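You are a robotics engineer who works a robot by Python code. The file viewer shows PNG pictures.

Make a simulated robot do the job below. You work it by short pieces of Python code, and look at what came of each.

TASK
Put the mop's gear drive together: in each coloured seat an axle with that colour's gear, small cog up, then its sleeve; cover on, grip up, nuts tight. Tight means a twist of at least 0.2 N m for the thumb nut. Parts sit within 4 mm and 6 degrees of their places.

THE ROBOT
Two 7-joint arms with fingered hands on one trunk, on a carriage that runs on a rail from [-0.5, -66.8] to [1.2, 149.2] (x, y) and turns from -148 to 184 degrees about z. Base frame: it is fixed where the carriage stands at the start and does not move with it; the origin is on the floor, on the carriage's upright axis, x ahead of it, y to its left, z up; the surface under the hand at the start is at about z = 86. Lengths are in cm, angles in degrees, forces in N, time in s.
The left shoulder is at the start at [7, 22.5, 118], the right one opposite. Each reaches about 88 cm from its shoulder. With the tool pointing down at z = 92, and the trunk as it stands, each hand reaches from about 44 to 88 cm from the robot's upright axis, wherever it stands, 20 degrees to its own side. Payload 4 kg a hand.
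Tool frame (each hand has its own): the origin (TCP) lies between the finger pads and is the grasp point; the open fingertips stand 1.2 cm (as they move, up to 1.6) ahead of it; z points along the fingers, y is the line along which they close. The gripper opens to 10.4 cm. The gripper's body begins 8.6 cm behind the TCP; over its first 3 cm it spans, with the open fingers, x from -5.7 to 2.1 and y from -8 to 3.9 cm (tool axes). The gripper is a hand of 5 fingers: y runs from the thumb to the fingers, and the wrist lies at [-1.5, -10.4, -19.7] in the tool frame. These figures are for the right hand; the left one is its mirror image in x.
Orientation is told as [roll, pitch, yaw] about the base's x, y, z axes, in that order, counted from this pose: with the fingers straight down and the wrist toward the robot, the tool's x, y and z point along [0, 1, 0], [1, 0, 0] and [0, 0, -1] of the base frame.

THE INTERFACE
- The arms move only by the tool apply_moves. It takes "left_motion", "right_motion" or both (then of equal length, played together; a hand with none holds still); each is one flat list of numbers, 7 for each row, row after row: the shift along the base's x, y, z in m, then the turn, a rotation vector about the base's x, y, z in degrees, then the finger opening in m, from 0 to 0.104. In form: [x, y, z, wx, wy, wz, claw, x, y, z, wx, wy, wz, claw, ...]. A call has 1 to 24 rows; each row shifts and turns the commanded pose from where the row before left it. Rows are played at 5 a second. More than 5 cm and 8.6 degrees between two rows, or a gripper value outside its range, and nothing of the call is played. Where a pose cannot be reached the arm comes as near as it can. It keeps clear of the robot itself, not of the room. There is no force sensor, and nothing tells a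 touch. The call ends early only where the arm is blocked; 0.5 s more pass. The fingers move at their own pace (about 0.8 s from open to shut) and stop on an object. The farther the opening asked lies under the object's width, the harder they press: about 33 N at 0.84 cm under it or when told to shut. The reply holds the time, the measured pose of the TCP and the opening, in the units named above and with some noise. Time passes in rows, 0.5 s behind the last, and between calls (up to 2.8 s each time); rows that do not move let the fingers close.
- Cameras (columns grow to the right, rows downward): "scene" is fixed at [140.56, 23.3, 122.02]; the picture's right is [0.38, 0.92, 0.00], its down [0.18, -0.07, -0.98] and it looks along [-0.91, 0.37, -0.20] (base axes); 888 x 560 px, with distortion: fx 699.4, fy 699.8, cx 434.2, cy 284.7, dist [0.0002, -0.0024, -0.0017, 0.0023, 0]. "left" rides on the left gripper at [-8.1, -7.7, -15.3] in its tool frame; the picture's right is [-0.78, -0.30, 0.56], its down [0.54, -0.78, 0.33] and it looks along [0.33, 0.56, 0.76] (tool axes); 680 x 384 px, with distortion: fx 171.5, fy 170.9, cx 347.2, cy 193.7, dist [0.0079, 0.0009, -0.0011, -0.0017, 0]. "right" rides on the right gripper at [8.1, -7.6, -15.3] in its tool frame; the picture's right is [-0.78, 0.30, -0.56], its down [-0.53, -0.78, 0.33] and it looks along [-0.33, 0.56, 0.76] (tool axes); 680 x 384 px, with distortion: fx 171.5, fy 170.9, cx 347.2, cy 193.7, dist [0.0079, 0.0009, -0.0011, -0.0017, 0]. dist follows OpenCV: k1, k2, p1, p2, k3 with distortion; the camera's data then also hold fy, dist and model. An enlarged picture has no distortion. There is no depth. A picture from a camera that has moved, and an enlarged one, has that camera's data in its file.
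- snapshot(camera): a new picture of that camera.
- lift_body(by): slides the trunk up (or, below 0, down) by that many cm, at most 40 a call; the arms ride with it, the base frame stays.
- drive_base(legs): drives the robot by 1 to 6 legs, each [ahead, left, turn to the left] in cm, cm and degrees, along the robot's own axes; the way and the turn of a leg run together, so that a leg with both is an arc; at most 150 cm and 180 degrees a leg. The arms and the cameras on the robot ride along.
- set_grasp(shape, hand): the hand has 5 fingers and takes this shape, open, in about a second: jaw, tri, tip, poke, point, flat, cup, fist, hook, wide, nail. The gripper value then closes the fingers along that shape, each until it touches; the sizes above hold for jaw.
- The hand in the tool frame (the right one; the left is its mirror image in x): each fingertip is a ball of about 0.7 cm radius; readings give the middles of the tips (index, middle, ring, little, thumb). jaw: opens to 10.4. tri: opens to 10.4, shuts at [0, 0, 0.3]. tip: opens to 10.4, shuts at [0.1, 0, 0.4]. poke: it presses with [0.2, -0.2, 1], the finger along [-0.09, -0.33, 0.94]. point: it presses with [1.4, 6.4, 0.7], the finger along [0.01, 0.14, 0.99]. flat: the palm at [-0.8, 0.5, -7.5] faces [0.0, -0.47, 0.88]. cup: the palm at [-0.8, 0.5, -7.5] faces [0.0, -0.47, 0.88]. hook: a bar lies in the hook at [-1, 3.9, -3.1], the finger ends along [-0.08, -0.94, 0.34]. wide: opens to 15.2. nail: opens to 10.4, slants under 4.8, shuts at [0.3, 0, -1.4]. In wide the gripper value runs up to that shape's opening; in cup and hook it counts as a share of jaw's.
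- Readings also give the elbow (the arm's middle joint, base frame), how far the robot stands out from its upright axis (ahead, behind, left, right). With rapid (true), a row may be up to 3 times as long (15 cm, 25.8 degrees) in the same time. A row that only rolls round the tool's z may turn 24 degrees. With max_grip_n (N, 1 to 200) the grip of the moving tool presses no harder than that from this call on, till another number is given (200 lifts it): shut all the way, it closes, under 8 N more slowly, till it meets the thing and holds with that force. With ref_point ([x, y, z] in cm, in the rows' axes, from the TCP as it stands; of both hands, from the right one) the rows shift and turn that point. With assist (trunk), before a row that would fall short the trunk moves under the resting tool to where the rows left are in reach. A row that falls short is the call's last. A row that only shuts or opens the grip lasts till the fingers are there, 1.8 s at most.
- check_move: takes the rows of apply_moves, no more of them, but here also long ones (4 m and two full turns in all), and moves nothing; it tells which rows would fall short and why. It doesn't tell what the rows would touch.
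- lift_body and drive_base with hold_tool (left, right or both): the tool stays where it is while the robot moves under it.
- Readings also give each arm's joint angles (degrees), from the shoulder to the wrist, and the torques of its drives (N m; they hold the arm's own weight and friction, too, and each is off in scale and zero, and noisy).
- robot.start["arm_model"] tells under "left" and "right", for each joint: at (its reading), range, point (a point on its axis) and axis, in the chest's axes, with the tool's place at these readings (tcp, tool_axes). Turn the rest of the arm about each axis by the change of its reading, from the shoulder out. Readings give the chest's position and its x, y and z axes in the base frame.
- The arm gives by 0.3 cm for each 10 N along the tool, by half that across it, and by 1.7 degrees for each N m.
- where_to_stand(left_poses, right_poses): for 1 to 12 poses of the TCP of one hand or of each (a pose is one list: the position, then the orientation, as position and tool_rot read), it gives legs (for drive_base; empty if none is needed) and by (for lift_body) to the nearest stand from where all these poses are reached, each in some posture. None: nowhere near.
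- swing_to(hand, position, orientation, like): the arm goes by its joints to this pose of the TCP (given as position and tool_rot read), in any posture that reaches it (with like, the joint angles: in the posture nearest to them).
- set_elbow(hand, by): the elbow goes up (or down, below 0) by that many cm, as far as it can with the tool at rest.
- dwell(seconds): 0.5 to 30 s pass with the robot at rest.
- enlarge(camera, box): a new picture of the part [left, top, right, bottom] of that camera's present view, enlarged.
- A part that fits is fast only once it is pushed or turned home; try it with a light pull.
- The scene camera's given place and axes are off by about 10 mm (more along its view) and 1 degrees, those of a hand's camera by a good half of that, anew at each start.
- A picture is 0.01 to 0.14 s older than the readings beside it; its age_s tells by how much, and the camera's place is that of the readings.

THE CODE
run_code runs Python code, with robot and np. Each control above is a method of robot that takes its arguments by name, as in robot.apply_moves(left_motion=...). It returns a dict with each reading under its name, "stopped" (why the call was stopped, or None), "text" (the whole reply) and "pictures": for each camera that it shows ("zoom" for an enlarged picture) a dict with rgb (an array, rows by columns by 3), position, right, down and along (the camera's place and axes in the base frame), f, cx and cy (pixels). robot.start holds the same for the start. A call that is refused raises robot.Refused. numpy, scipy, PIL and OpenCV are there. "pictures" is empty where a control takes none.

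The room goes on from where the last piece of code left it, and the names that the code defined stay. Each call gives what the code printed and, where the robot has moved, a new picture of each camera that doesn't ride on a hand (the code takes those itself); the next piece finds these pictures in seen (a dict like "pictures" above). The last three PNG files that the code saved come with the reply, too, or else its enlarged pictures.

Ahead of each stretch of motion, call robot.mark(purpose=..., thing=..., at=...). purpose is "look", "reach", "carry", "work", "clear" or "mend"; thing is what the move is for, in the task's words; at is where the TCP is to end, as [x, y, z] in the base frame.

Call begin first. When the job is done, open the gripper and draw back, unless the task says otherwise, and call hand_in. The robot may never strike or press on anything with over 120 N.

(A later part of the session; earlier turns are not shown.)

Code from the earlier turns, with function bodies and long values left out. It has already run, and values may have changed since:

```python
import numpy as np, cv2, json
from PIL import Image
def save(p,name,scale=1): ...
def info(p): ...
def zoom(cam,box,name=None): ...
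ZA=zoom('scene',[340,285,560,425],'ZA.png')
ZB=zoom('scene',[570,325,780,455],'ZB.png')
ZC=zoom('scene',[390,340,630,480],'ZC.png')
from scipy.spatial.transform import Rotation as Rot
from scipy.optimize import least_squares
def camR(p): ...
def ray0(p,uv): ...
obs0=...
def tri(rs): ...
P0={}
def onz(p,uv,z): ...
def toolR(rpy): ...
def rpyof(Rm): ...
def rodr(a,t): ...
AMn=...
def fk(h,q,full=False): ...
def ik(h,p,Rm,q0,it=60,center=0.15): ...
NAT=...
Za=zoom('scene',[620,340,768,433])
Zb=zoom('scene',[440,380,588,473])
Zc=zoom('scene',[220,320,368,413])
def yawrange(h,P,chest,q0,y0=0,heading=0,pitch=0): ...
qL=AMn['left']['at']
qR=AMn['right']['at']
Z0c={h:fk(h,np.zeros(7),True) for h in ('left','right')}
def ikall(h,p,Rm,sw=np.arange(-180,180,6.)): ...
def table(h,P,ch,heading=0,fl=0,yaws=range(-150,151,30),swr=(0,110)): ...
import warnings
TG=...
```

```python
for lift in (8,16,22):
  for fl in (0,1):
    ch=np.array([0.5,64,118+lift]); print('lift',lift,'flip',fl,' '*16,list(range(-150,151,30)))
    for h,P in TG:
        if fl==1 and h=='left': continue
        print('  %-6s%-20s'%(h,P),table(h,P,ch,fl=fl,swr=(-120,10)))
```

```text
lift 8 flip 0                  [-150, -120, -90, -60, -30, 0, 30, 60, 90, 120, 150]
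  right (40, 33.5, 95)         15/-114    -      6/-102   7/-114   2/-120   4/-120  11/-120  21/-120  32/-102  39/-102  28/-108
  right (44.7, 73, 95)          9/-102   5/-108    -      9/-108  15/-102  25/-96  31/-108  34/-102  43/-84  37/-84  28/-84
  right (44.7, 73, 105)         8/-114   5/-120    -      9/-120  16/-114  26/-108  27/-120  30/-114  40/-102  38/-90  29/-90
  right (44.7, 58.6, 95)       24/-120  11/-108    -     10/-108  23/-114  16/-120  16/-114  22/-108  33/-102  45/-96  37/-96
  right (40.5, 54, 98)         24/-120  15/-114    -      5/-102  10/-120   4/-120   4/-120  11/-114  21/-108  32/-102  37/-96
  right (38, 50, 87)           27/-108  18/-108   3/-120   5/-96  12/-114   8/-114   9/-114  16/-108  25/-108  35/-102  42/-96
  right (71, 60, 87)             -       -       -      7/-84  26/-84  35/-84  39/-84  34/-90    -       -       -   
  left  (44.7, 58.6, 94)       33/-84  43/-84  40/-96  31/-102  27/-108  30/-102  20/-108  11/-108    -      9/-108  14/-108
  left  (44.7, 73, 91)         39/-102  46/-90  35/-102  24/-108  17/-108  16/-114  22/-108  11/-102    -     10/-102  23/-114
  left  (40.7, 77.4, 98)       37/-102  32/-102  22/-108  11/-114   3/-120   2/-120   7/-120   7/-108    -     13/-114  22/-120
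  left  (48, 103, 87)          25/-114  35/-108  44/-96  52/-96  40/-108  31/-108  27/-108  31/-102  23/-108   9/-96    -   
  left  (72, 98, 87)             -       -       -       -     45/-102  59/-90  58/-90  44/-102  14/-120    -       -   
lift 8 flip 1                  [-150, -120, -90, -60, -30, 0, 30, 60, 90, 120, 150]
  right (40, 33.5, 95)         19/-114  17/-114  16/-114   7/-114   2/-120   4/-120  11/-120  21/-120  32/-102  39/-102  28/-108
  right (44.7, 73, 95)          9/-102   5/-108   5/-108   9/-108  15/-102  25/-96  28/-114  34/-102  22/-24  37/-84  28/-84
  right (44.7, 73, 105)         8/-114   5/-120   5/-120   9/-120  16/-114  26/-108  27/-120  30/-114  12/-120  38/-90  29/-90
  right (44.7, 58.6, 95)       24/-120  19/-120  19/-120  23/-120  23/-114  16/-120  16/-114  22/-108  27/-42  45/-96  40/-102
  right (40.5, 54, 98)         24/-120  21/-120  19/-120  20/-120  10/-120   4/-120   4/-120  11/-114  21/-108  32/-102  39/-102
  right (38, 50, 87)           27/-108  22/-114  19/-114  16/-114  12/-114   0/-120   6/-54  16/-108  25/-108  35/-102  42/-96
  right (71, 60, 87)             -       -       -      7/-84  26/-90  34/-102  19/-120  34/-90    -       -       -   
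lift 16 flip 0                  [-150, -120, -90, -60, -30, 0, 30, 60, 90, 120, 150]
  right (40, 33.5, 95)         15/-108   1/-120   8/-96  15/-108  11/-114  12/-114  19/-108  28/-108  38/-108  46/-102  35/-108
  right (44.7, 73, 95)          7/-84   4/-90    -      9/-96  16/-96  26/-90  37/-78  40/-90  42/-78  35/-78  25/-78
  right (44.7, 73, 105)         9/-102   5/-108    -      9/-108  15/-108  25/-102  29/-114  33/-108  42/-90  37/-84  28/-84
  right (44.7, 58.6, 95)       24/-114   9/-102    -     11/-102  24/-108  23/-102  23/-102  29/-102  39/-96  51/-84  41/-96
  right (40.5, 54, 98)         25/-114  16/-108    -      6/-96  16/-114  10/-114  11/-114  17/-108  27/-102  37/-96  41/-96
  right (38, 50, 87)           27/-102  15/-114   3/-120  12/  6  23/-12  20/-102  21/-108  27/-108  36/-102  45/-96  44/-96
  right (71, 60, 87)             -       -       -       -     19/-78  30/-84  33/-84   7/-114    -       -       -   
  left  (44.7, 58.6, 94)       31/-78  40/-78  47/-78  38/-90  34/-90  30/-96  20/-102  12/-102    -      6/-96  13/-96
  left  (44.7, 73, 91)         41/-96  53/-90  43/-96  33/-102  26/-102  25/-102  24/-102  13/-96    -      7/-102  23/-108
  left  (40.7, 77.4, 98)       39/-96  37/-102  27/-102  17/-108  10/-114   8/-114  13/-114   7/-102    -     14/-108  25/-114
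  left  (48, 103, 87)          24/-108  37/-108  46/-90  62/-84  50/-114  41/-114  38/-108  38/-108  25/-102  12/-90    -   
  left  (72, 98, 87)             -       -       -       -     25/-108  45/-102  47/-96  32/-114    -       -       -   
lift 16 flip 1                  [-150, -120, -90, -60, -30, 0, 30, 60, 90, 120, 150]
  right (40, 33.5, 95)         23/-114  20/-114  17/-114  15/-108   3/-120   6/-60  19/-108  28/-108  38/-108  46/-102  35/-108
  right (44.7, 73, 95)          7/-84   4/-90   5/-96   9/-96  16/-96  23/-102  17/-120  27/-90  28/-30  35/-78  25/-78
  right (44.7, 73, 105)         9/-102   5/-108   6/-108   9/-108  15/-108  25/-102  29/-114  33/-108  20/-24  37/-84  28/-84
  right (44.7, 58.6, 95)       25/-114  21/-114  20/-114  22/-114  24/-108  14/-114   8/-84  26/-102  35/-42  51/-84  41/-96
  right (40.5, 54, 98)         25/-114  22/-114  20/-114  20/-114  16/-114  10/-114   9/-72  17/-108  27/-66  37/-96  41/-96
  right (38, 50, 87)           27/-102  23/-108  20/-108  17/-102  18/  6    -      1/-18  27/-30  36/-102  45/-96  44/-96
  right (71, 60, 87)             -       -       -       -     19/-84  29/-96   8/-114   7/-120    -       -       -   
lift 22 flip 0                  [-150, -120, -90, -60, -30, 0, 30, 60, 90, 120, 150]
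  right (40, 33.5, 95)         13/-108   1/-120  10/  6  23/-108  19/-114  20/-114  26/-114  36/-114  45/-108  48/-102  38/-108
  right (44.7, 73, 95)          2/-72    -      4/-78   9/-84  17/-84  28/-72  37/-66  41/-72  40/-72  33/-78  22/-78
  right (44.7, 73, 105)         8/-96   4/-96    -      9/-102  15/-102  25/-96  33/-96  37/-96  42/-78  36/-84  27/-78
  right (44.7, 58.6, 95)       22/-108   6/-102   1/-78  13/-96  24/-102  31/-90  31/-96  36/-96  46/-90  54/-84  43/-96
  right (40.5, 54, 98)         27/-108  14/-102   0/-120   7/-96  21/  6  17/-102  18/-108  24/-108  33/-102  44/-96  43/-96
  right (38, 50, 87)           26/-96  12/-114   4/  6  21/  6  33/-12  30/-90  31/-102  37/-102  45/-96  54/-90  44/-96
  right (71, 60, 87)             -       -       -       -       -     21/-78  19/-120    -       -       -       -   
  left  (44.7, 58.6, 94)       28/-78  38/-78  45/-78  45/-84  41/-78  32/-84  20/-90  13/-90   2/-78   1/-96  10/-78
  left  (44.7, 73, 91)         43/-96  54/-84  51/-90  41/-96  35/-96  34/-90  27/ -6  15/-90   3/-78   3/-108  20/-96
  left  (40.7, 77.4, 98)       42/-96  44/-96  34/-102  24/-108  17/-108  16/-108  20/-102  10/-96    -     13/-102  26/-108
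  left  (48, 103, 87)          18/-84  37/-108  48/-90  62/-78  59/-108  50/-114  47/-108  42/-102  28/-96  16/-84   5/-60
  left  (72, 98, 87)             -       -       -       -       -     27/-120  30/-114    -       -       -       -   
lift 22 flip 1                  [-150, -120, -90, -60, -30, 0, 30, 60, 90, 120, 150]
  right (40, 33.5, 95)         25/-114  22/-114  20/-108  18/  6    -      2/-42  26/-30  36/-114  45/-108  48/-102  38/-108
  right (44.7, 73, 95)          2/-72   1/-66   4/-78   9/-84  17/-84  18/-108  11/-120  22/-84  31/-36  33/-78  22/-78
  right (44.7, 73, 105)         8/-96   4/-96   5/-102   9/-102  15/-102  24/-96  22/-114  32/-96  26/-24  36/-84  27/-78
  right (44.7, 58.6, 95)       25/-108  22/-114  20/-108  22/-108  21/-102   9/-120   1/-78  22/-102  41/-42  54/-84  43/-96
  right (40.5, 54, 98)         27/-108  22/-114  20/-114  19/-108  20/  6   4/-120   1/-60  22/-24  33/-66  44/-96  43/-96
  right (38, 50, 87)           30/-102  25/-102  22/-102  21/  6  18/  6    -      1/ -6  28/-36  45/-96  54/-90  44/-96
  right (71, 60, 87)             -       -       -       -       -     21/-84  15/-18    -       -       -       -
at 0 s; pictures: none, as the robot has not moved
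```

```python
from scipy import ndimage as ndi
CAL={'scene':np.zeros(6),'left':np.zeros(6),'right':np.zeros(6)}
def pose(p,cal=None):
    d=(cal or CAL)[p['cam']]; Rn=p['Rn']
    return p['o']+Rn@d[:3], Rn@Rot.from_rotvec(d[3:]).as_matrix()
def proj(p,P,cal=None):
    o,Rc=pose(p,cal); X=(np.asarray(P,float)-o)@Rc
    return X[...,:2]/X[...,2:3]*p['f']+np.array([p['cx'],p['cy']])
def ray(p,uv):
    o,Rc=pose(p); d=Rc@np.array([(uv[0]-p['cx'])/p['f'],(uv[1]-p['cy'])/p['f'],1.]); return o,d/np.linalg.norm(d)
def onz(p,uv,z):
    o,d=ray(p,uv); return o+d*(z-o[2])/d[2]
ST={}
def upd(r):
    for k,v in r.items():
        if k not in('pictures','text'): ST[k]=v
    return r
def grab(cam,box,zf=6):
    n=NAT[cam]; box=[max(0,int(box[0])),max(0,int(box[1])),min(n['W'],int(np.ceil(box[2]))),min(n['H'],int(np.ceil(box[3])))]
    tw,th=int(n['W']/zf),int(n['H']/zf); ov=4
    def st(a,b,t,lim):
        if b-a<=t: s=int(np.clip((a+b-t)//2,0,lim-t)); return [s]
        k=int(np.ceil((b-a-ov)/(t-ov))); return [int(round(x)) for x in np.linspace(a,b-t,k)]
    xs,ys=st(box[0],box[2],tw,n['W']),st(box[1],box[3],th,n['H'])
    T=[robot.enlarge(camera=cam,box=[x,y,x+tw,y+th])['pictures']['zoom'] for y in ys for x in xs]
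    f=float(np.mean([t['f'] for t in T]))
    lo=np.min([[-t['cx']/t['f'],-t['cy']/t['f']] for t in T],0); hi=np.max([[(t['rgb'].shape[1]-1-t['cx'])/t['f'],(t['rgb'].shape[0]-1-t['cy'])/t['f']] for t in T],0)
    W,H=(np.ceil((hi-lo)*f)+1).astype(int); cx,cy=-lo*f
    acc=np.zeros((H,W,3),np.float32); ws=np.zeros((H,W),np.float32)
    for t in T:
        s=f/t['f']; M=np.array([[s,0,cx-s*t['cx']],[0,s,cy-s*t['cy']]]); h,w=t['rgb'].shape[:2]
        wt=np.minimum.outer(np.minimum(np.arange(h)+.1,h-np.arange(h)-.9),np.minimum(np.arange(w)+.1,w-np.arange(w)-.9)).clip(0,20).astype(np.float32)
        ww=cv2.warpAffine(wt,M,(W,H)); acc+=cv2.warpAffine(np.asarray(t['rgb'],np.float32),M,(W,H),flags=cv2.INTER_CUBIC,borderMode=cv2.BORDER_REPLICATE)*ww[...,None]; ws+=ww
    img=(acc/np.maximum(ws,1e-6)[...,None]).clip(0,255).astype(np.uint8)
    return dict(cam=cam,rgb=img,f=f,cx=cx,cy=cy,o=np.mean([t['position'] for t in T],0),Rn=camR(T[0]),st=dict(ST))
def native(cam):
    r=robot.snapshot(camera=cam); p=r['pictures'][cam]; n=NAT[cam]
    K=np.array([[n['f'],0,n['cx']],[0,n['fy'],n['cy']],[0,0,1]]); K2=K.copy(); K2[1,1]=n['f']
    img=cv2.undistort(np.asarray(p['rgb'],np.uint8),K,np.array(p['dist']),None,K2)
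    return dict(cam=cam,rgb=img,f=n['f'],cx=n['cx'],cy=n['cy'],o=np.array(p['position']),Rn=camR(p),st=dict(ST))
def grabP(cam,Ps,m=1.5,zf=6):
    p=native(cam); Ps=np.atleast_2d(np.array(Ps,float))
    C=np.array([[i,j,k] for i in(-1,1) for j in(-1,1) for k in(-1,1)])*m
    A=(Ps[:,None]+C).reshape(-1,3); o,Rc=pose(p); A=A[((A-o)@Rc)[:,2]>0.5]
    uv=proj(p,A)
    return grab(cam,np.r_[uv.min(0),uv.max(0)],zf)
def vview(p,P,half,px=300,py=None,up=(0,0,1)):
    py=py or px
    o,Rc=pose(p); z=np.asarray(P,float)-o; d=np.linalg.norm(z); z/=d
    x=np.cross(z,up); x/=np.linalg.norm(x); y=np.cross(z,x); Rv=np.array([x,y,z]).T
    f=px/2/half*d; Kv=np.array([[f,0,(px-1)/2],[0,f,(py-1)/2],[0,0,1]]); K=np.array([[p['f'],0,p['cx']],[0,p['f'],p['cy']],[0,0,1]])
    Hm=K@Rc.T@Rv@np.linalg.inv(Kv); src=p['rgb']
    k=p['f']/f
    if k>1.5: src=cv2.GaussianBlur(src,(0,0),0.35*k)
    img=cv2.warpPerspective(src,Hm,(px,py),flags=cv2.INTER_CUBIC|cv2.WARP_INVERSE_MAP)
    return dict(rgb=img,H=Hm,src=p)
def v2s(v,uv):
    a=v['H']@np.r_[uv,1.]; return a[:2]/a[2]
def s2v(v,uv):
    uv=np.atleast_2d(uv); a=np.c_[uv,np.ones(len(uv))]@np.linalg.inv(v['H']).T; return a[:,:2]/a[:,2:]
def dots(v,uv,col=(255,0,255),r=1):
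    for a in s2v(v,uv):
        if np.all(np.abs(a)<5000): cv2.circle(v['rgb'],(int(a[0]*16),int(a[1]*16)),int(r*16),col,-1,cv2.LINE_AA,4)
    return v
def label(v,s):
    cv2.putText(v['rgb'],s,(3,12),0,0.42,(0,0,0),3); cv2.putText(v['rgb'],s,(3,12),0,0.42,(255,255,255),1); return v
def montage(vs,name,cols=4):
    ims=[v['rgb'] for v in vs]; h=max(i.shape[0] for i in ims); w=max(i.shape[1] for i in ims); cols=min(cols,len(ims)); rows=-(-len(ims)//cols)
    M=np.zeros((rows*h,cols*w,3),np.uint8)
    for k,i in enumerate(ims): M[k//cols*h:k//cols*h+i.shape[0],k%cols*w:k%cols*w+i.shape[1]]=i
    Image.fromarray(M).save(name)
upd(robot.start)
SH={}
SH['S0']=grab('scene',[200,280,780,500])
SH['L0']=grab('left',[260,130,510,340],5)
SH['R0']=grab('right',[0,0,260,240],4)
SH['Sh0']=grab('scene',[215,30,365,230],4)
for k in SH: print(k,SH[k]['rgb'].shape,SH[k]['f'])
montage([vview(SH['Sh0'],(41,45,124),11,500,700),vview(SH['L0'],(44,64,91),17,700,700,up=(1,0,0))],'a.png')
```

```text
S0 (1329, 3481, 3) 4196.2
L0 (1058, 1250, 3) 860.15
R0 (953, 1020, 3) 688.8333333333334
Sh0 (802, 888, 3) 2790.7
at 0 s; pictures: a.png
```

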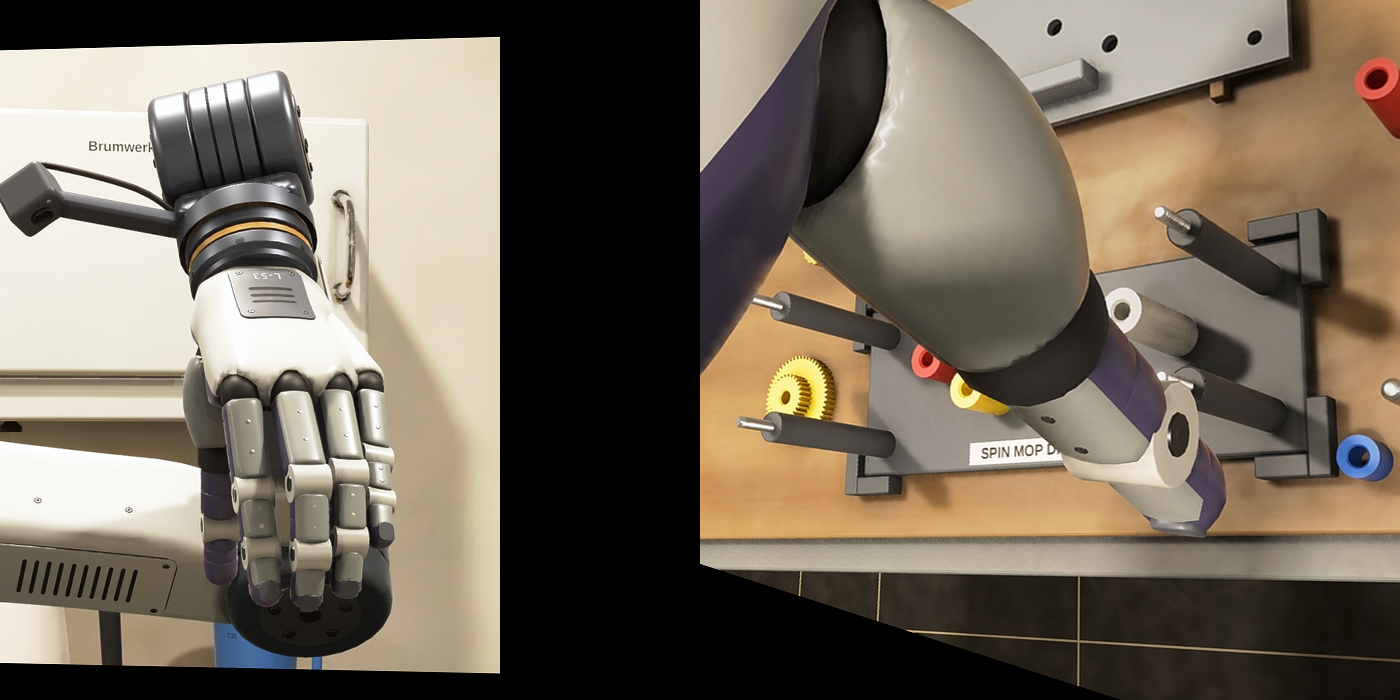

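```python
robot.mark(purpose='reach',thing='the axles and the housing',at=[45,69.5,113.7])
r=upd(robot.lift_body(by=16,hold_tool='both')); print(r['text'])
SH['L0b']=grab('left',[260,130,510,340],5)
r=upd(robot.drive_base(legs=[[0.5,63,0]])); print(r['text'])
nl,nr=native('left'),native('right')
montage([nl,nr],'a.png',1)
```

```text
time_s: 2.8
left_position: [41.07, 45.22, 114.95]
left_tool_rot: [-0.1, 0.0, 0.0]
left_opening: 10.33
left_shape: jaw
left_fingertips: [[-0.58, 5.77, 0.21], [1.06, 5.93, 0.4], [2.83, 5.98, 0.05], [4.29, 5.72, -1.88], [0.02, -5.88, 0.17]]
left_joint angles: [-14.8, 58.6, 39.2, 125.4, 65.0, -87.8, 13.0]
left_joint torques: [5.49, 13.96, 6.24, 2.07, -0.29, 0.74, -0.12]
left_elbow: [4.56, 52.35, 117.26]
right_position: [44.64, 6.58, 113.63]
right_tool_rot: [0.0, 0.1, 0.0]
right_opening: 10.36
right_shape: jaw
right_fingertips: [[0.59, 5.83, 0.34], [-1.08, 5.94, 0.36], [-2.71, 5.9, 0.0], [-4.31, 5.71, -1.9], [-0.03, -5.86, 0.17]]
right_joint angles: [95.0, 9.7, -95.1, 115.3, -122.9, 94.3, -74.1]
right_joint torques: [15.97, 1.77, 6.36, -0.74, -0.46, 0.12, -0.01]
right_elbow: [40.82, -26.19, 136.46]
trunk travel left (down, up): [-83.5, 10.5]
robot x, y, heading: [-0.59, -0.15, 0.1]
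stands out: [52.3, 22.8, 171.3, 88.9]
chest position: [-0.01, -0.04, 133.79]
chest axes: [[1.0, 0.0, 0.0], [0.0, 1.0, 0.0], [0.0, 0.0, 1.0]]
time_s: 6.8
left_position: [41.59, 108.22, 114.97]
left_tool_rot: [-0.1, 0.0, 0.0]
left_opening: 10.33
left_shape: jaw
left_fingertips: [[-0.58, 5.77, 0.21], [1.06, 5.93, 0.4], [2.83, 5.98, 0.05], [4.29, 5.72, -1.88], [0.02, -5.88, 0.17]]
left_joint angles: [-14.7, 58.7, 39.2, 125.4, 65.1, -87.9, 13.1]
left_joint torques: [5.04, 13.72, 6.28, 1.96, -0.29, 0.85, -0.13]
left_elbow: [4.57, 115.23, 117.16]
right_position: [45.3, 69.48, 113.62]
right_tool_rot: [0.0, 0.0, 0.0]
right_opening: 10.36
right_shape: jaw
right_fingertips: [[0.59, 5.83, 0.34], [-1.08, 5.94, 0.36], [-2.71, 5.9, 0.0], [-4.31, 5.71, -1.9], [-0.03, -5.86, 0.17]]
right_joint angles: [95.1, 9.7, -95.0, 115.3, -122.8, 94.3, -74.2]
right_joint torques: [14.82, 1.38, 6.21, -0.77, -0.5, 0.16, 0.02]
right_elbow: [41.36, 36.55, 136.44]
trunk travel left (down, up): [-83.3, 10.7]
robot x, y, heading: [0.05, 62.46, 0.0]
stands out: [52.3, 22.8, 108.4, 151.8]
chest position: [0.56, 62.95, 133.81]
chest axes: [[1.0, 0.0001, 0.0], [-0.0001, 1.0, -0.0008], [0.0, 0.0008, 1.0]]
at 7 s; pictures: scene, a.png
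```

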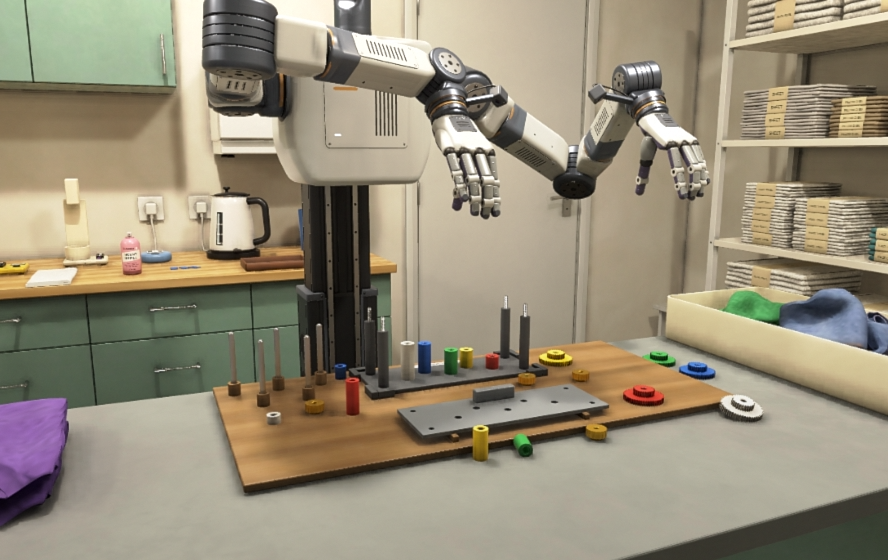

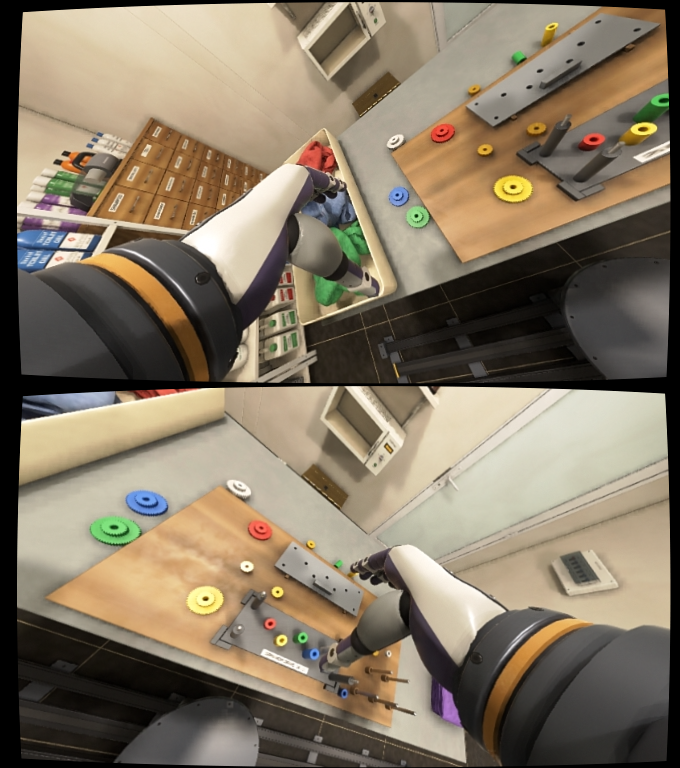

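```python
SH['L1']=grab('left',[375,0,680,250],5)
SH['R1']=grab('right',[75,85,425,345],6)
montage([vview(SH['R1'],(50,64,88),30,1100,760,up=(1,0,0))],'a.png')
montage([vview(SH['L1'],(54,80,88),30,1100,700,up=(1,0,0))],'b.png')
```

```text
at 7 s; pictures: a.png, b.png
```

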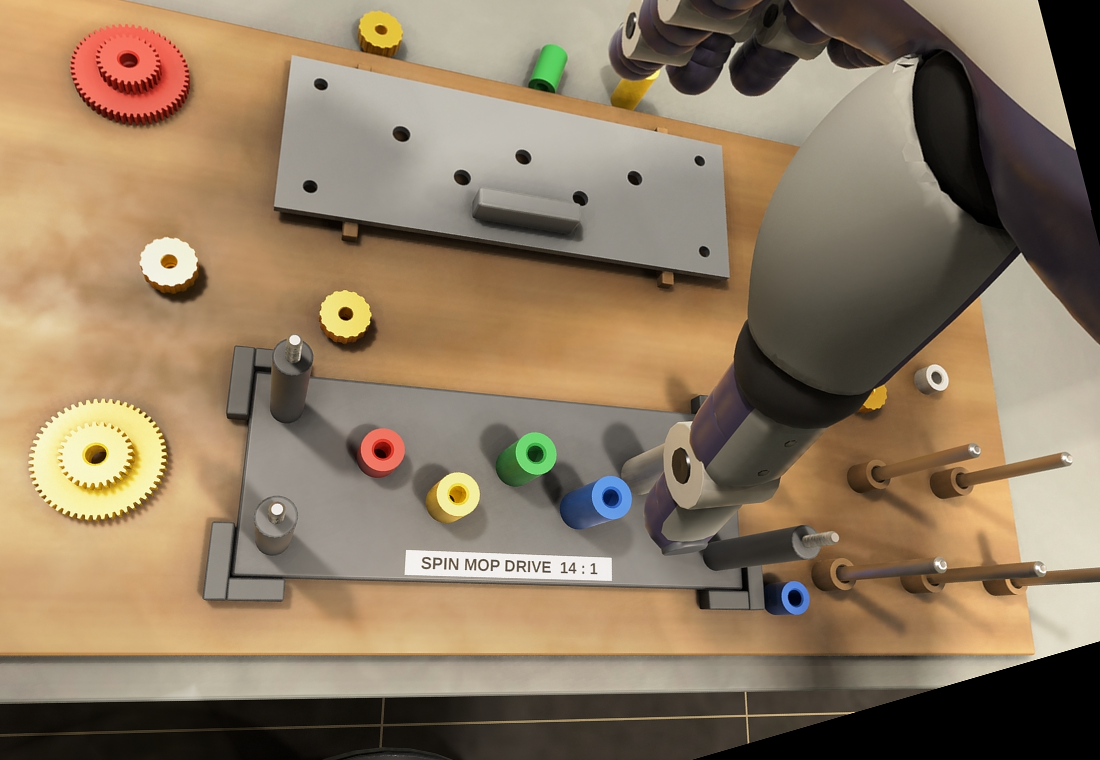

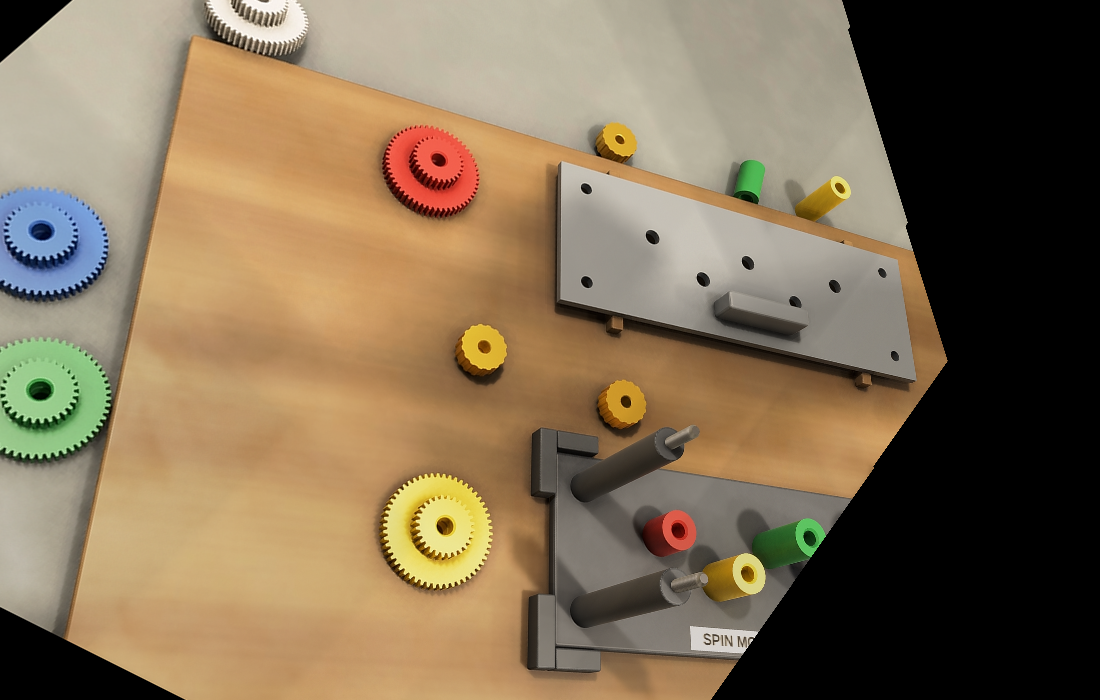

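```python
def wrap(p,cam): return dict(cam=cam,rgb=np.asarray(p['rgb'],np.uint8),f=p['f'],cx=p['cx'],cy=p['cy'],o=np.array(p['position']),Rn=camR(p))
def conv(pz,uv,p): return np.array([(uv[0]-pz['cx'])/pz['f']*p['f']+p['cx'],(uv[1]-pz['cy'])/pz['f']*p['f']+p['cy']])
OBS={}  # (shot,name)->(uv,sigma_cm)
for n,l in obs0:
    for pz,uv in l:
        k='S0' if pz['position'][0]>100 else ('L0' if pz['position'][1]>30 else 'R0')
        OBS[k,n]=(conv(pz,uv,SH[k]),0.08)
for n,pz,uv in [('gR',ZB,(311,274)),('gG',ZB,(376,126)),('gB',ZB,(538,173)),('gW',ZB,(733,326)),('nut2',ZC,(507,152)),('nut3',ZC,(706,139)),('nut4',ZC,(764,347)),('slY',ZC,(335,348)),('seatB',ZA,(342,232)),('seatG',ZA,(448,258)),('seatY',ZA,(509,257)),('cvG',ZC,(436,278)),('cvY',ZC,(495,246)),('cvR',ZC,(608,251)),('cvNL',ZC,(652,200)),('cvFL',ZC,(748,253))]:
    OBS['S0',n]=(conv(pz,uv,SH['S0']),0.08)
va=vview(SH['R1'],(50,64,88),30,1100,760,up=(1,0,0)); vb=vview(SH['L1'],(54,80,88),30,1100,700,up=(1,0,0))
for n,uv in dict(gR=(128,59),gY=(95,454),nut2=(345,313),nut3=(169,261),nut4=(380,29),cvFL=(320,84),cvNL=(310,186),cvR=(401,134),cvY=(462,177),cvG=(523,157),cvW=(634,178),cvFR=(700,160),cvNR=(704,251),studFL=(294,341),studNL=(276,510),studNR=(834,537),seatR=(382,450),seatY=(458,494),seatG=(535,454),seatB=(611,497),slB=(794,597),slW=(936,378),ax5=(941,566),ax4=(974,451),ax3=(1041,570),ax2=(1067,460)).items(): OBS['R1',n]=(v2s(va,uv),0.08)
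for n,uv in dict(gR=(438,159),gY=(445,525),gB=(41,231),gG=(40,389),nut2=(626,401),nut3=(484,346),nut4=(620,139),slY=(840,187),cvFL=(586,188),cvNL=(587,282),cvR=(652,237),cvY=(703,279),cvG=(748,263),cvW=(835,286),cvFR=(882,272),cvNR=(895,355),studFL=(694,431),studNL=(703,580),seatR=(678,529),seatY=(748,573),seatG=(811,537)).items(): OBS['L1',n]=(v2s(vb,uv),0.08)
PT={k:v.copy() for k,v in P0.items()}
for n in('cvG','cvY','cvR','cvNL','cvFL'): PT[n]=onz(SH['S0'],OBS['S0',n][0],87.8)
from scipy.sparse import lil_matrix
def BA(verbose=True,extra=None):
    from collections import Counter
    cnt=Counter(n for (k,n) in OBS); names=[n for n in cnt if cnt[n]>=2]; ob=[(k,n) for (k,n) in OBS if n in names]
    shots=sorted({k for k,n in ob if SH[k]['cam']!='scene'}); cams=['scene','left','right']
    ni={n:18+6*len(shots)+3*i for i,n in enumerate(names)}; si={k:18+6*i for i,k in enumerate(shots)}
    x0=np.r_[np.concatenate([CAL[c] for c in cams]),np.zeros(6*len(shots)),np.concatenate([PT[n] for n in names])]
    sig=np.r_[[1,1,1.5],[.017]*3,[.5]*3,[.01]*3,[.5]*3,[.01]*3,np.tile([.04]*3+[.0008]*3,len(shots))]
    by={}
    for k,n in ob: by.setdefault(k,[]).append(n)
    order=[(k,n) for k in by for n in by[k]]
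    D={k:np.array([[(OBS[k,n][0][0]-SH[k]['cx'])/SH[k]['f'],(OBS[k,n][0][1]-SH[k]['cy'])/SH[k]['f'],1] for n in by[k]]) for k in by}
    for k in D: D[k]/=np.linalg.norm(D[k],axis=1)[:,None]
    SG={k:np.array([OBS[k,n][1] for n in by[k]]) for k in by}; IX={k:np.array([[ni[n],ni[n]+1,ni[n]+2] for n in by[k]]) for k in by}
    def res(x):
        out=[]
        for k in by:
            p=SH[k]; c=cams.index(p['cam']); d=x[6*c:6*c+6]+(x[si[k]:si[k]+6] if k in si else 0)
            o,Rc=pose(p,{p['cam']:d}); X=(x[IX[k]]-o)@Rc
            out.append((np.cross(X,D[k])/SG[k][:,None]).ravel())
        e=extra({n:x[ni[n]:ni[n]+3] for n in names}) if extra else []
        return np.r_[np.concatenate(out),x[:len(sig)]/sig,e]
    s=least_squares(res,x0,loss='soft_l1',f_scale=2,x_scale='jac',max_nfev=30)
    for i,c in enumerate(cams): CAL[c]=s.x[6*i:6*i+6].copy()
    for n in names: PT[n]=s.x[ni[n]:ni[n]+3].copy()
    sd=np.sqrt(np.diag(np.linalg.inv(s.jac.T@s.jac)))
    e=np.linalg.norm(s.fun[:3*len(order)].reshape(-1,3),axis=1)*np.array([OBS[o][1] for o in order])
    if verbose:
        for i,c in enumerate(cams): print(c,CAL[c][:3],np.degrees(CAL[c][3:]),'sd',sd[6*i:6*i+3],np.degrees(sd[6*i+3:6*i+6]))
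        print('rms',np.sqrt(np.mean(e**2)).round(3),[(order[i],round(float(e[i]),2)) for i in np.argsort(-e)[:6]])
        print('shot dev',{k:(round(float(np.linalg.norm(s.x[si[k]:si[k]+3])),2),round(float(np.degrees(np.linalg.norm(s.x[si[k]+3:si[k]+6]))),2)) for k in shots})
    return {n:sd[ni[n]:ni[n]+3] for n in names}
sd=BA()
for n in sd: print(n,PT[n].round(2),sd[n].round(2),end=' | ')
```

```text
scene [-0.607  0.55  -0.24 ] [ 0.366  0.567 -0.045] sd [0.406 0.665 0.426] [0.336 0.12  0.186]
left [-0.118 -0.32   0.227] [-0.114 -0.131 -0.433] sd [0.353 0.369 0.362] [0.272 0.212 0.135]
right [-0.163  0.18  -0.393] [ 0.45   0.015 -0.141] sd [0.359 0.353 0.366] [0.279 0.216 0.135]
rms 0.056 [(('L0', 'gY'), 0.22), (('L0', 'studFL'), 0.21), (('L0', 'seatR'), 0.18), (('L0', 'cvB'), 0.13), (('R0', 'ax3'), 0.12), (('R0', 'cvB'), 0.12)]
shot dev {'L0': (0.01, 0.01), 'L1': (0.01, 0.01), 'R0': (0.01, 0.02), 'R1': (0.01, 0.03)}
studNR [40.89 54.14 97.89] [0.41 0.36 0.36] | studFR [47.24 54.15 97.92] [0.42 0.36 0.36] | studNL [40.98 77.73 97.9 ] [0.41 0.36 0.37] | studFL [47.37 77.67 97.82] [0.41 0.36 0.37] | seatW [45.08 58.78 92.91] [0.43 0.36 0.37] | seatR [45.14 73.19 89.37] [0.44 0.36 0.37] | slR [53.87 47.47 91.3 ] [0.43 0.36 0.36] | slW [52.93 37.02 87.54] [0.44 0.36 0.36] | nut1 [51.44 42.8  87.9 ] [0.44 0.36 0.36] | slB [38.57 49.92 88.4 ] [0.44 0.36 0.37] | ax1 [39.9  33.67 95.77] [0.42 0.36 0.37] | ax2 [45.91 36.87 95.8 ] [0.42 0.36 0.36] | ax3 [39.97 40.07 95.78] [0.42 0.36 0.36] | ax4 [45.88 43.26 95.79] [0.42 0.36 0.36] | ax5 [39.97 46.47 95.79] [0.42 0.36 0.37] | cvNR [59.35 54.1  87.85] [0.44 0.36 0.37] | cvFR [65.69 54.04 87.83] [0.44 0.36 0.38] | cvW [63.58 58.68 87.86] [0.44 0.36 0.37] | cvB [61.44 62.33 87.85] [0.45 0.36 0.37] | bdNR [35.47 31.12 86.33] [0.45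 0.36 0.38] | bdFR [69.16 30.89 86.34] [0.46 0.36 0.39] | gY [44.42 85.62 88.29] [0.44 0.36 0.37] | gR [64.79 87.12 88.3 ] [0.45 0.36 0.38] | gG [ 48.58 103.76  87.15] [0.45 0.36 0.39] | gB [ 56.04 105.23  87.13] [0.45 0.36 0.39] | nut2 [52.48 75.31 88.  ] [0.44 0.36 0.37] | nut3 [54.14 83.87 87.99] [0.44 0.36 0.37] | nut4 [71.18 74.53 86.78] [0.45 0.36 0.39] | slY [70.77 58.25 89.16] [0.45 0.37 0.39] | seatB [43.08 62.34 92.04] [0.43 0.36 0.37] | seatG [45.15 65.94 91.15] [0.43 0.36 0.37] | seatY [43.11 69.54 90.23] [0.43 0.36 0.37] | cvG [63.57 65.86 87.87] [0.45 0.36 0.38] | cvY [61.56 69.46 87.87] [0.45 0.36 0.37] | cvR [63.63 73.05 87.87] [0.45 0.36 0.38] | cvNL [59.47 77.65 87.88] [0.45 0.36 0.38] | cvFL [65.83 77.64 87.9 ] [0.45 0.36 0.38] |
at 7 s; pictures: none, as the robot has not moved
```

```python
EZ=np.array([0,0,1.])
def basis(n):
    n=np.array(n,float); n/=np.linalg.norm(n); a=np.cross(n,[0,1,0] if abs(n[1])<.9 else [1,0,0]); a/=np.linalg.norm(a); return a,np.cross(n,a),n
def ring(C,r,n=EZ,N=48,o=None,part=None):
    a,b,n=basis(n); t=np.linspace(0,2*np.pi,N,endpoint=False); rad=np.outer(np.cos(t),a)+np.outer(np.sin(t),b)
    P=C+r*rad; T=np.cross(n,rad)
    if part:
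        v=o-C; v=v-n*(v@n); v/=np.linalg.norm(v); k=(rad@v>0.1) if part=='near' else (rad@v<-0.1); P,T=P[k],T[k]
    return P,T
def sil(C,r,h0,h1,o,n=EZ,N=16):
    a,b,n=basis(n); v=o-C; v=v-n*(v@n); d=np.linalg.norm(v); v/=d; s=np.cross(n,v); c=r/d; sn=np.sqrt(1-c*c)
    hs=np.linspace(h0,h1,N)[:,None]*n
    return np.r_[C+hs+r*(c*v+sn*s),C+hs+r*(c*v-sn*s)],np.tile(n,(2*N,1))
def cat(*L): return np.concatenate([l[0] for l in L]),np.concatenate([l[1] for l in L])
def gradprof(p,uv,nr,offs,sm):
    lo=np.floor(uv.min(0)-np.abs(offs).max()-8).astype(int).clip(0); hi=np.ceil(uv.max(0)+np.abs(offs).max()+8).astype(int)
    sub=p['rgb'][lo[1]:max(hi[1],lo[1]+1),lo[0]:max(hi[0],lo[0]+1)].astype(np.float32)
    if sub.size==0: return np.zeros((len(uv),len(offs)))
    sub=cv2.GaussianBlur(np.sqrt(sub+4)*16,(0,0),sm)
    def S(d):
        X=(uv[:,None]+nr[:,None]*(offs+d)[None,:,None]-lo).astype(np.float32); return cv2.remap(sub,X[...,0].copy(),X[...,1].copy(),cv2.INTER_CUBIC,borderMode=cv2.BORDER_REPLICATE)
    return np.linalg.norm(S(.7)-S(-.7),axis=2)
def normals(p,P,T):
    uv=proj(p,P); t=proj(p,P+0.01*T)-uv; t/=np.linalg.norm(t,axis=1)[:,None]; return uv,np.c_[-t[:,1],t[:,0]]
def scale(p,C):
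    o,Rc=pose(p); return p['f']/((C-o)@Rc[:,2])
def edges(p,P,T,rng,sh=(0,0),sm=0.8):
    uv,nr=normals(p,P,T); uv=uv+sh; offs=np.arange(-rng,rng+.01,.25); G=gradprof(p,uv,nr,offs,sm)
    i=(G*np.exp(-.5*(offs/rng/1.0)**2)).argmax(1); ok=(i>0)&(i<len(offs)-1); j=np.clip(i,1,len(offs)-2); k=np.arange(len(uv))
    for _ in range(4):
        j=np.clip(j+(G[k,j+1]>G[k,j]).astype(int)-(G[k,j-1]>G[k,j]).astype(int),1,len(offs)-2)
    a,b,c=G[k,j-1],G[k,j],G[k,j+1]; ok&=(b>=a)&(b>=c); d=offs[j]+.25*np.clip(.5*(a-c)/(a-2*b+c-1e-9),-1,1)
    w=np.clip(b/12,0,1)*ok
    H,W=p['rgb'].shape[:2]; w=w*(uv[:,0]>2)*(uv[:,0]<W-3)*(uv[:,1]>2)*(uv[:,1]<H-3)
    return uv+nr*d[:,None],nr,w
def fit2d(p,C,model,search=0.3,tol=0.05):
    o,_=pose(p); P,T=model(C,o); s=scale(p,C); uv,nr=normals(p,P,T); R=search*s
    offs=np.arange(-1.5*R-2,1.5*R+2.01,.5); G=np.sqrt(np.minimum(gradprof(p,uv,nr,offs,1.0),40))
    g=np.arange(-R,R+.01,max(.5,R/25)); X=np.array(np.meshgrid(g,g)).reshape(2,-1).T
    idx=np.clip(np.round((X@nr.T-offs[0])/.5).astype(int),0,len(offs)-1); sc=G[np.arange(len(uv))[None],idx].mean(1)-0.1*np.sum(X**2,1)/R**2
    sh=X[sc.argmax()].copy(); rng=max(2.,tol*s)
    for it in range(3):
        E,nr,w=edges(p,P,T,rng,sh); d=np.sum((E-uv)*nr,1)
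        for _ in range(4):
            r=d-nr@sh; ww=w/(1+(r/(.5*rng))**2); A=nr*ww[:,None]; sh=sh+np.linalg.solve(A.T@nr+.05*np.eye(2),A.T@r)
    r=d-nr@sh; q=float(np.mean(w*(np.abs(r)<.6*rng)))
    return proj(p,C)+sh,q,uv+sh
def radial(p,C,uvc,rs,n=EZ):
    sh=uvc-proj(p,C); out=[]
    for r in rs:
        P,T=ring(C,r,n); uv,nr=normals(p,P,T); out.append(np.mean(gradprof(p,uv+sh,nr,np.array([0.]),.7)))
    out=np.array(out); pk=[(round(float(rs[i]),3),round(float(out[i]),1)) for i in range(1,len(rs)-1) if out[i]>out[i-1] and out[i]>=out[i+1] and out[i]>4]; return pk
for n in('seatR','seatY','slB','cvR','cvNL','gY','gR','nut2','nut3','studNL','ax4'):
    p=SH['R1']; r0=dict(seatR=1,seatY=1,slB=.9,cvR=.48,cvNL=.38,gY=.53,gR=.53,nut2=.33,nut3=.33,studNL=.3,ax4=.3)[n]
    uv,q,_=fit2d(p,PT[n],lambda C,o:ring(C,r0),.15,.08); print(n,round(q,2),radial(p,PT[n],uv,np.arange(.15,1.8,.0125)))
vs=[label(vview(SH[k],PT[n],1.6,240),k+n) for n in('studFL','ax4','nut2','gY') for k in('S0','R1','L1' if n!='ax4' else 'L0')]
montage(vs,'a.png',6)
```

```text
seatR 0.48 [(0.388, 54.9), (0.563, 22.2), (1.013, 32.4), (1.263, 6.0), (1.375, 11.2), (1.663, 4.3)]
seatY 0.46 [(0.188, 6.8), (0.35, 40.8), (0.488, 44.6), (1.013, 32.6), (1.088, 35.8), (1.725, 6.3)]
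slB 1.0 [(0.475, 70.3), (0.913, 68.3), (1.525, 5.6), (1.775, 4.7)]
cvR 0.98 [(0.188, 16.1), (0.338, 10.1), (0.475, 118.8), (0.625, 4.0)]
cvNL 1.0 [(0.238, 11.6), (0.363, 128.8), (1.538, 10.5), (1.738, 11.8)]
gY 0.69 [(0.2, 15.4), (0.425, 96.0), (0.525, 43.2), (1.313, 28.2), (1.488, 23.4), (1.613, 7.6), (1.638, 7.6), (1.663, 7.7), (1.775, 6.3)]
gR 0.92 [(0.2, 15.0), (0.35, 48.3), (0.513, 56.6), (1.3, 28.7), (1.488, 26.6)]
nut2 0.96 [(0.2, 9.6), (0.363, 133.5), (1.275, 67.7), (1.563, 8.4), (1.7, 5.0)]
nut3 0.77 [(0.363, 105.9), (1.275, 64.7), (1.475, 6.7), (1.625, 6.9)]
studNL 0.6 [(0.3, 25.6), (0.375, 12.3), (0.55, 8.5), (0.613, 12.3), (0.688, 7.1), (0.763, 5.7), (0.813, 6.5), (0.863, 7.6), (1.3, 6.1), (1.363, 5.7), (1.4, 4.5), (1.5, 6.2)]
ax4 0.79 [(0.313, 26.9), (0.45, 14.5), (0.988, 6.9), (1.65, 7.3)]
at 7 s; pictures: a.png
```

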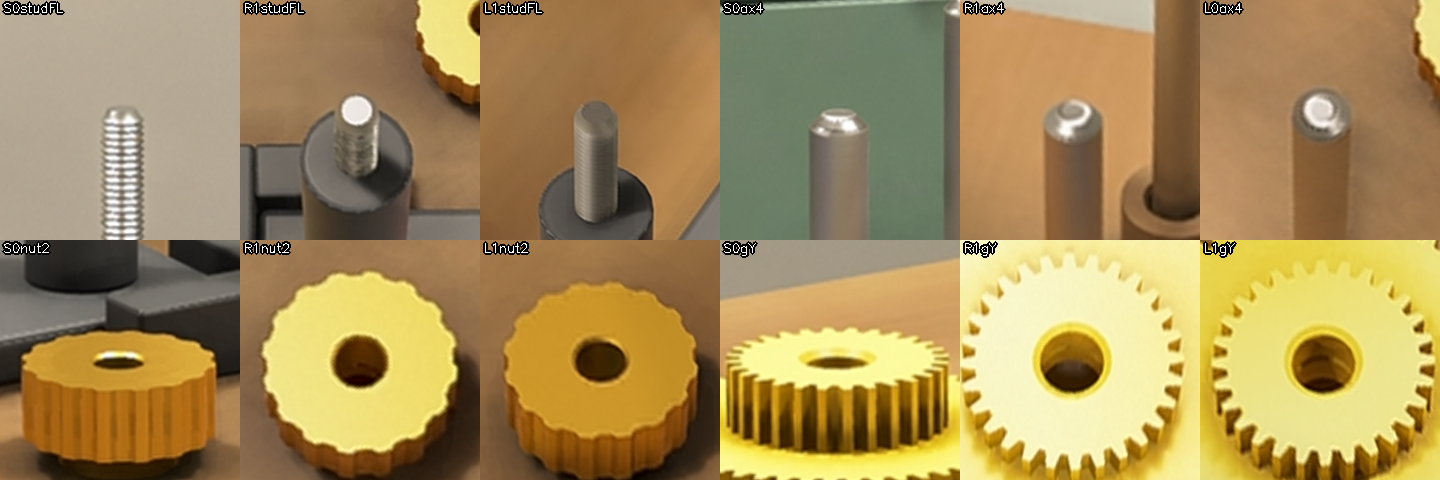

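```python
MOD={
 'seat':lambda C,o:cat(ring(C,1.0),ring(C,.55,N=24),sil(C,1.0,-.2,-1.2,o,N=8)),
 'sl':lambda C,o:cat(ring(C,.9),ring(C,.515,N=24),sil(C,.9,-.1,-1.0,o,N=6)),
 'cvs':lambda C,o:ring(C,.363,N=32),'cv':lambda C,o:ring(C,.475,N=32),
 'g':lambda C,o:cat(ring(C,.515,N=40),ring(C-.1*EZ,.415,o=o,part='far',N=40)),
 'nut':lambda C,o:cat(ring(C,.362,N=40),ring(C,1.28,N=40)),
 'stud':lambda C,o:cat(sil(C,.3,-.15,-1.5,o),ring(C,.21,N=16),ring(C-.09*EZ,.3,o=o,part='far',N=24)),
 'post':lambda C,o:cat(sil(C,.75,-.15,-2,o),ring(C,.73,N=40),sil(C,.3,.3,1.6,o,N=8)),
 'ax':lambda C,o:cat(sil(C,.4,-.25,-1.5,o),ring(C,.2,N=20),ring(C-.2*EZ,.4,N=28)),
}
def modof(n):
    if n in('cvNL','cvNR','cvFL','cvFR'): return MOD['cvs']
    for k in('seat','sl','cv','g','nut','stud','post','ax'):
        if n.startswith(k): return MOD[k]
for c in('NL','NR','FL','FR'): PT['post'+c]=PT['stud'+c]-2.0*EZ
FE=[n for n in PT if modof(n) and n not in('grip','slG','gW')]
def inimg(p,C,m=8):
    o,Rc=pose(p)
    if (C-o)@Rc[:,2]<2: return False
    u=proj(p,C); H,W=p['rgb'].shape[:2]; return m<u[0]<W-m and m<u[1]<H-m and p['rgb'][int(u[1]),int(u[0])].sum()>0
def measure(k,names,search=.2,qmin=.5,sig=.02,show=None,skip=()):
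    p=SH[k]; vs=[]; good=[]
    for n in names:
        if n in skip or not inimg(p,PT[n]): OBS.pop((k,n),None); continue
        uv,q,pts=fit2d(p,PT[n],modof(n),search)
        if q>=qmin: OBS[k,n]=(uv,sig); good.append(n); vs.append(label(dots(vview(p,PT[n],1.4,110),pts,r=.6),'%s %.1f'%(n,q)))
        else: OBS.pop((k,n),None)
    return vs
vs=[]
for k in('S0','L0','R0','L1','R1'):
    v=measure(k,FE); print(k,len(v)); vs+=v
sd=BA()
montage(vs,'a.png',14)
```

```text
S0 38
L0 27
R0 11
L1 23
R1 33
scene [-0.808  0.848 -0.378] [0.56  0.662 0.03 ] sd [0.363 0.656 0.414] [0.317 0.058 0.139]
left [-0.241 -0.384  0.229] [-0.02   0.049 -0.459] sd [0.359 0.37  0.362] [0.268 0.19  0.127]
right [-0.188  0.269 -0.426] [ 0.609  0.243 -0.068] sd [0.36  0.358 0.37 ] [0.268 0.192 0.125]
rms 0.037 [(('L0', 'studNR'), 0.2), (('L0', 'studFL'), 0.19), (('R0', 'bdNR'), 0.15), (('S0', 'studNR'), 0.13), (('L0', 'bdFR'), 0.12), (('R0', 'bdFR'), 0.11)]
shot dev {'L0': (0.02, 0.06), 'L1': (0.02, 0.06), 'R0': (0.02, 0.03), 'R1': (0.02, 0.03)}
at 7 s; pictures: a.png
```

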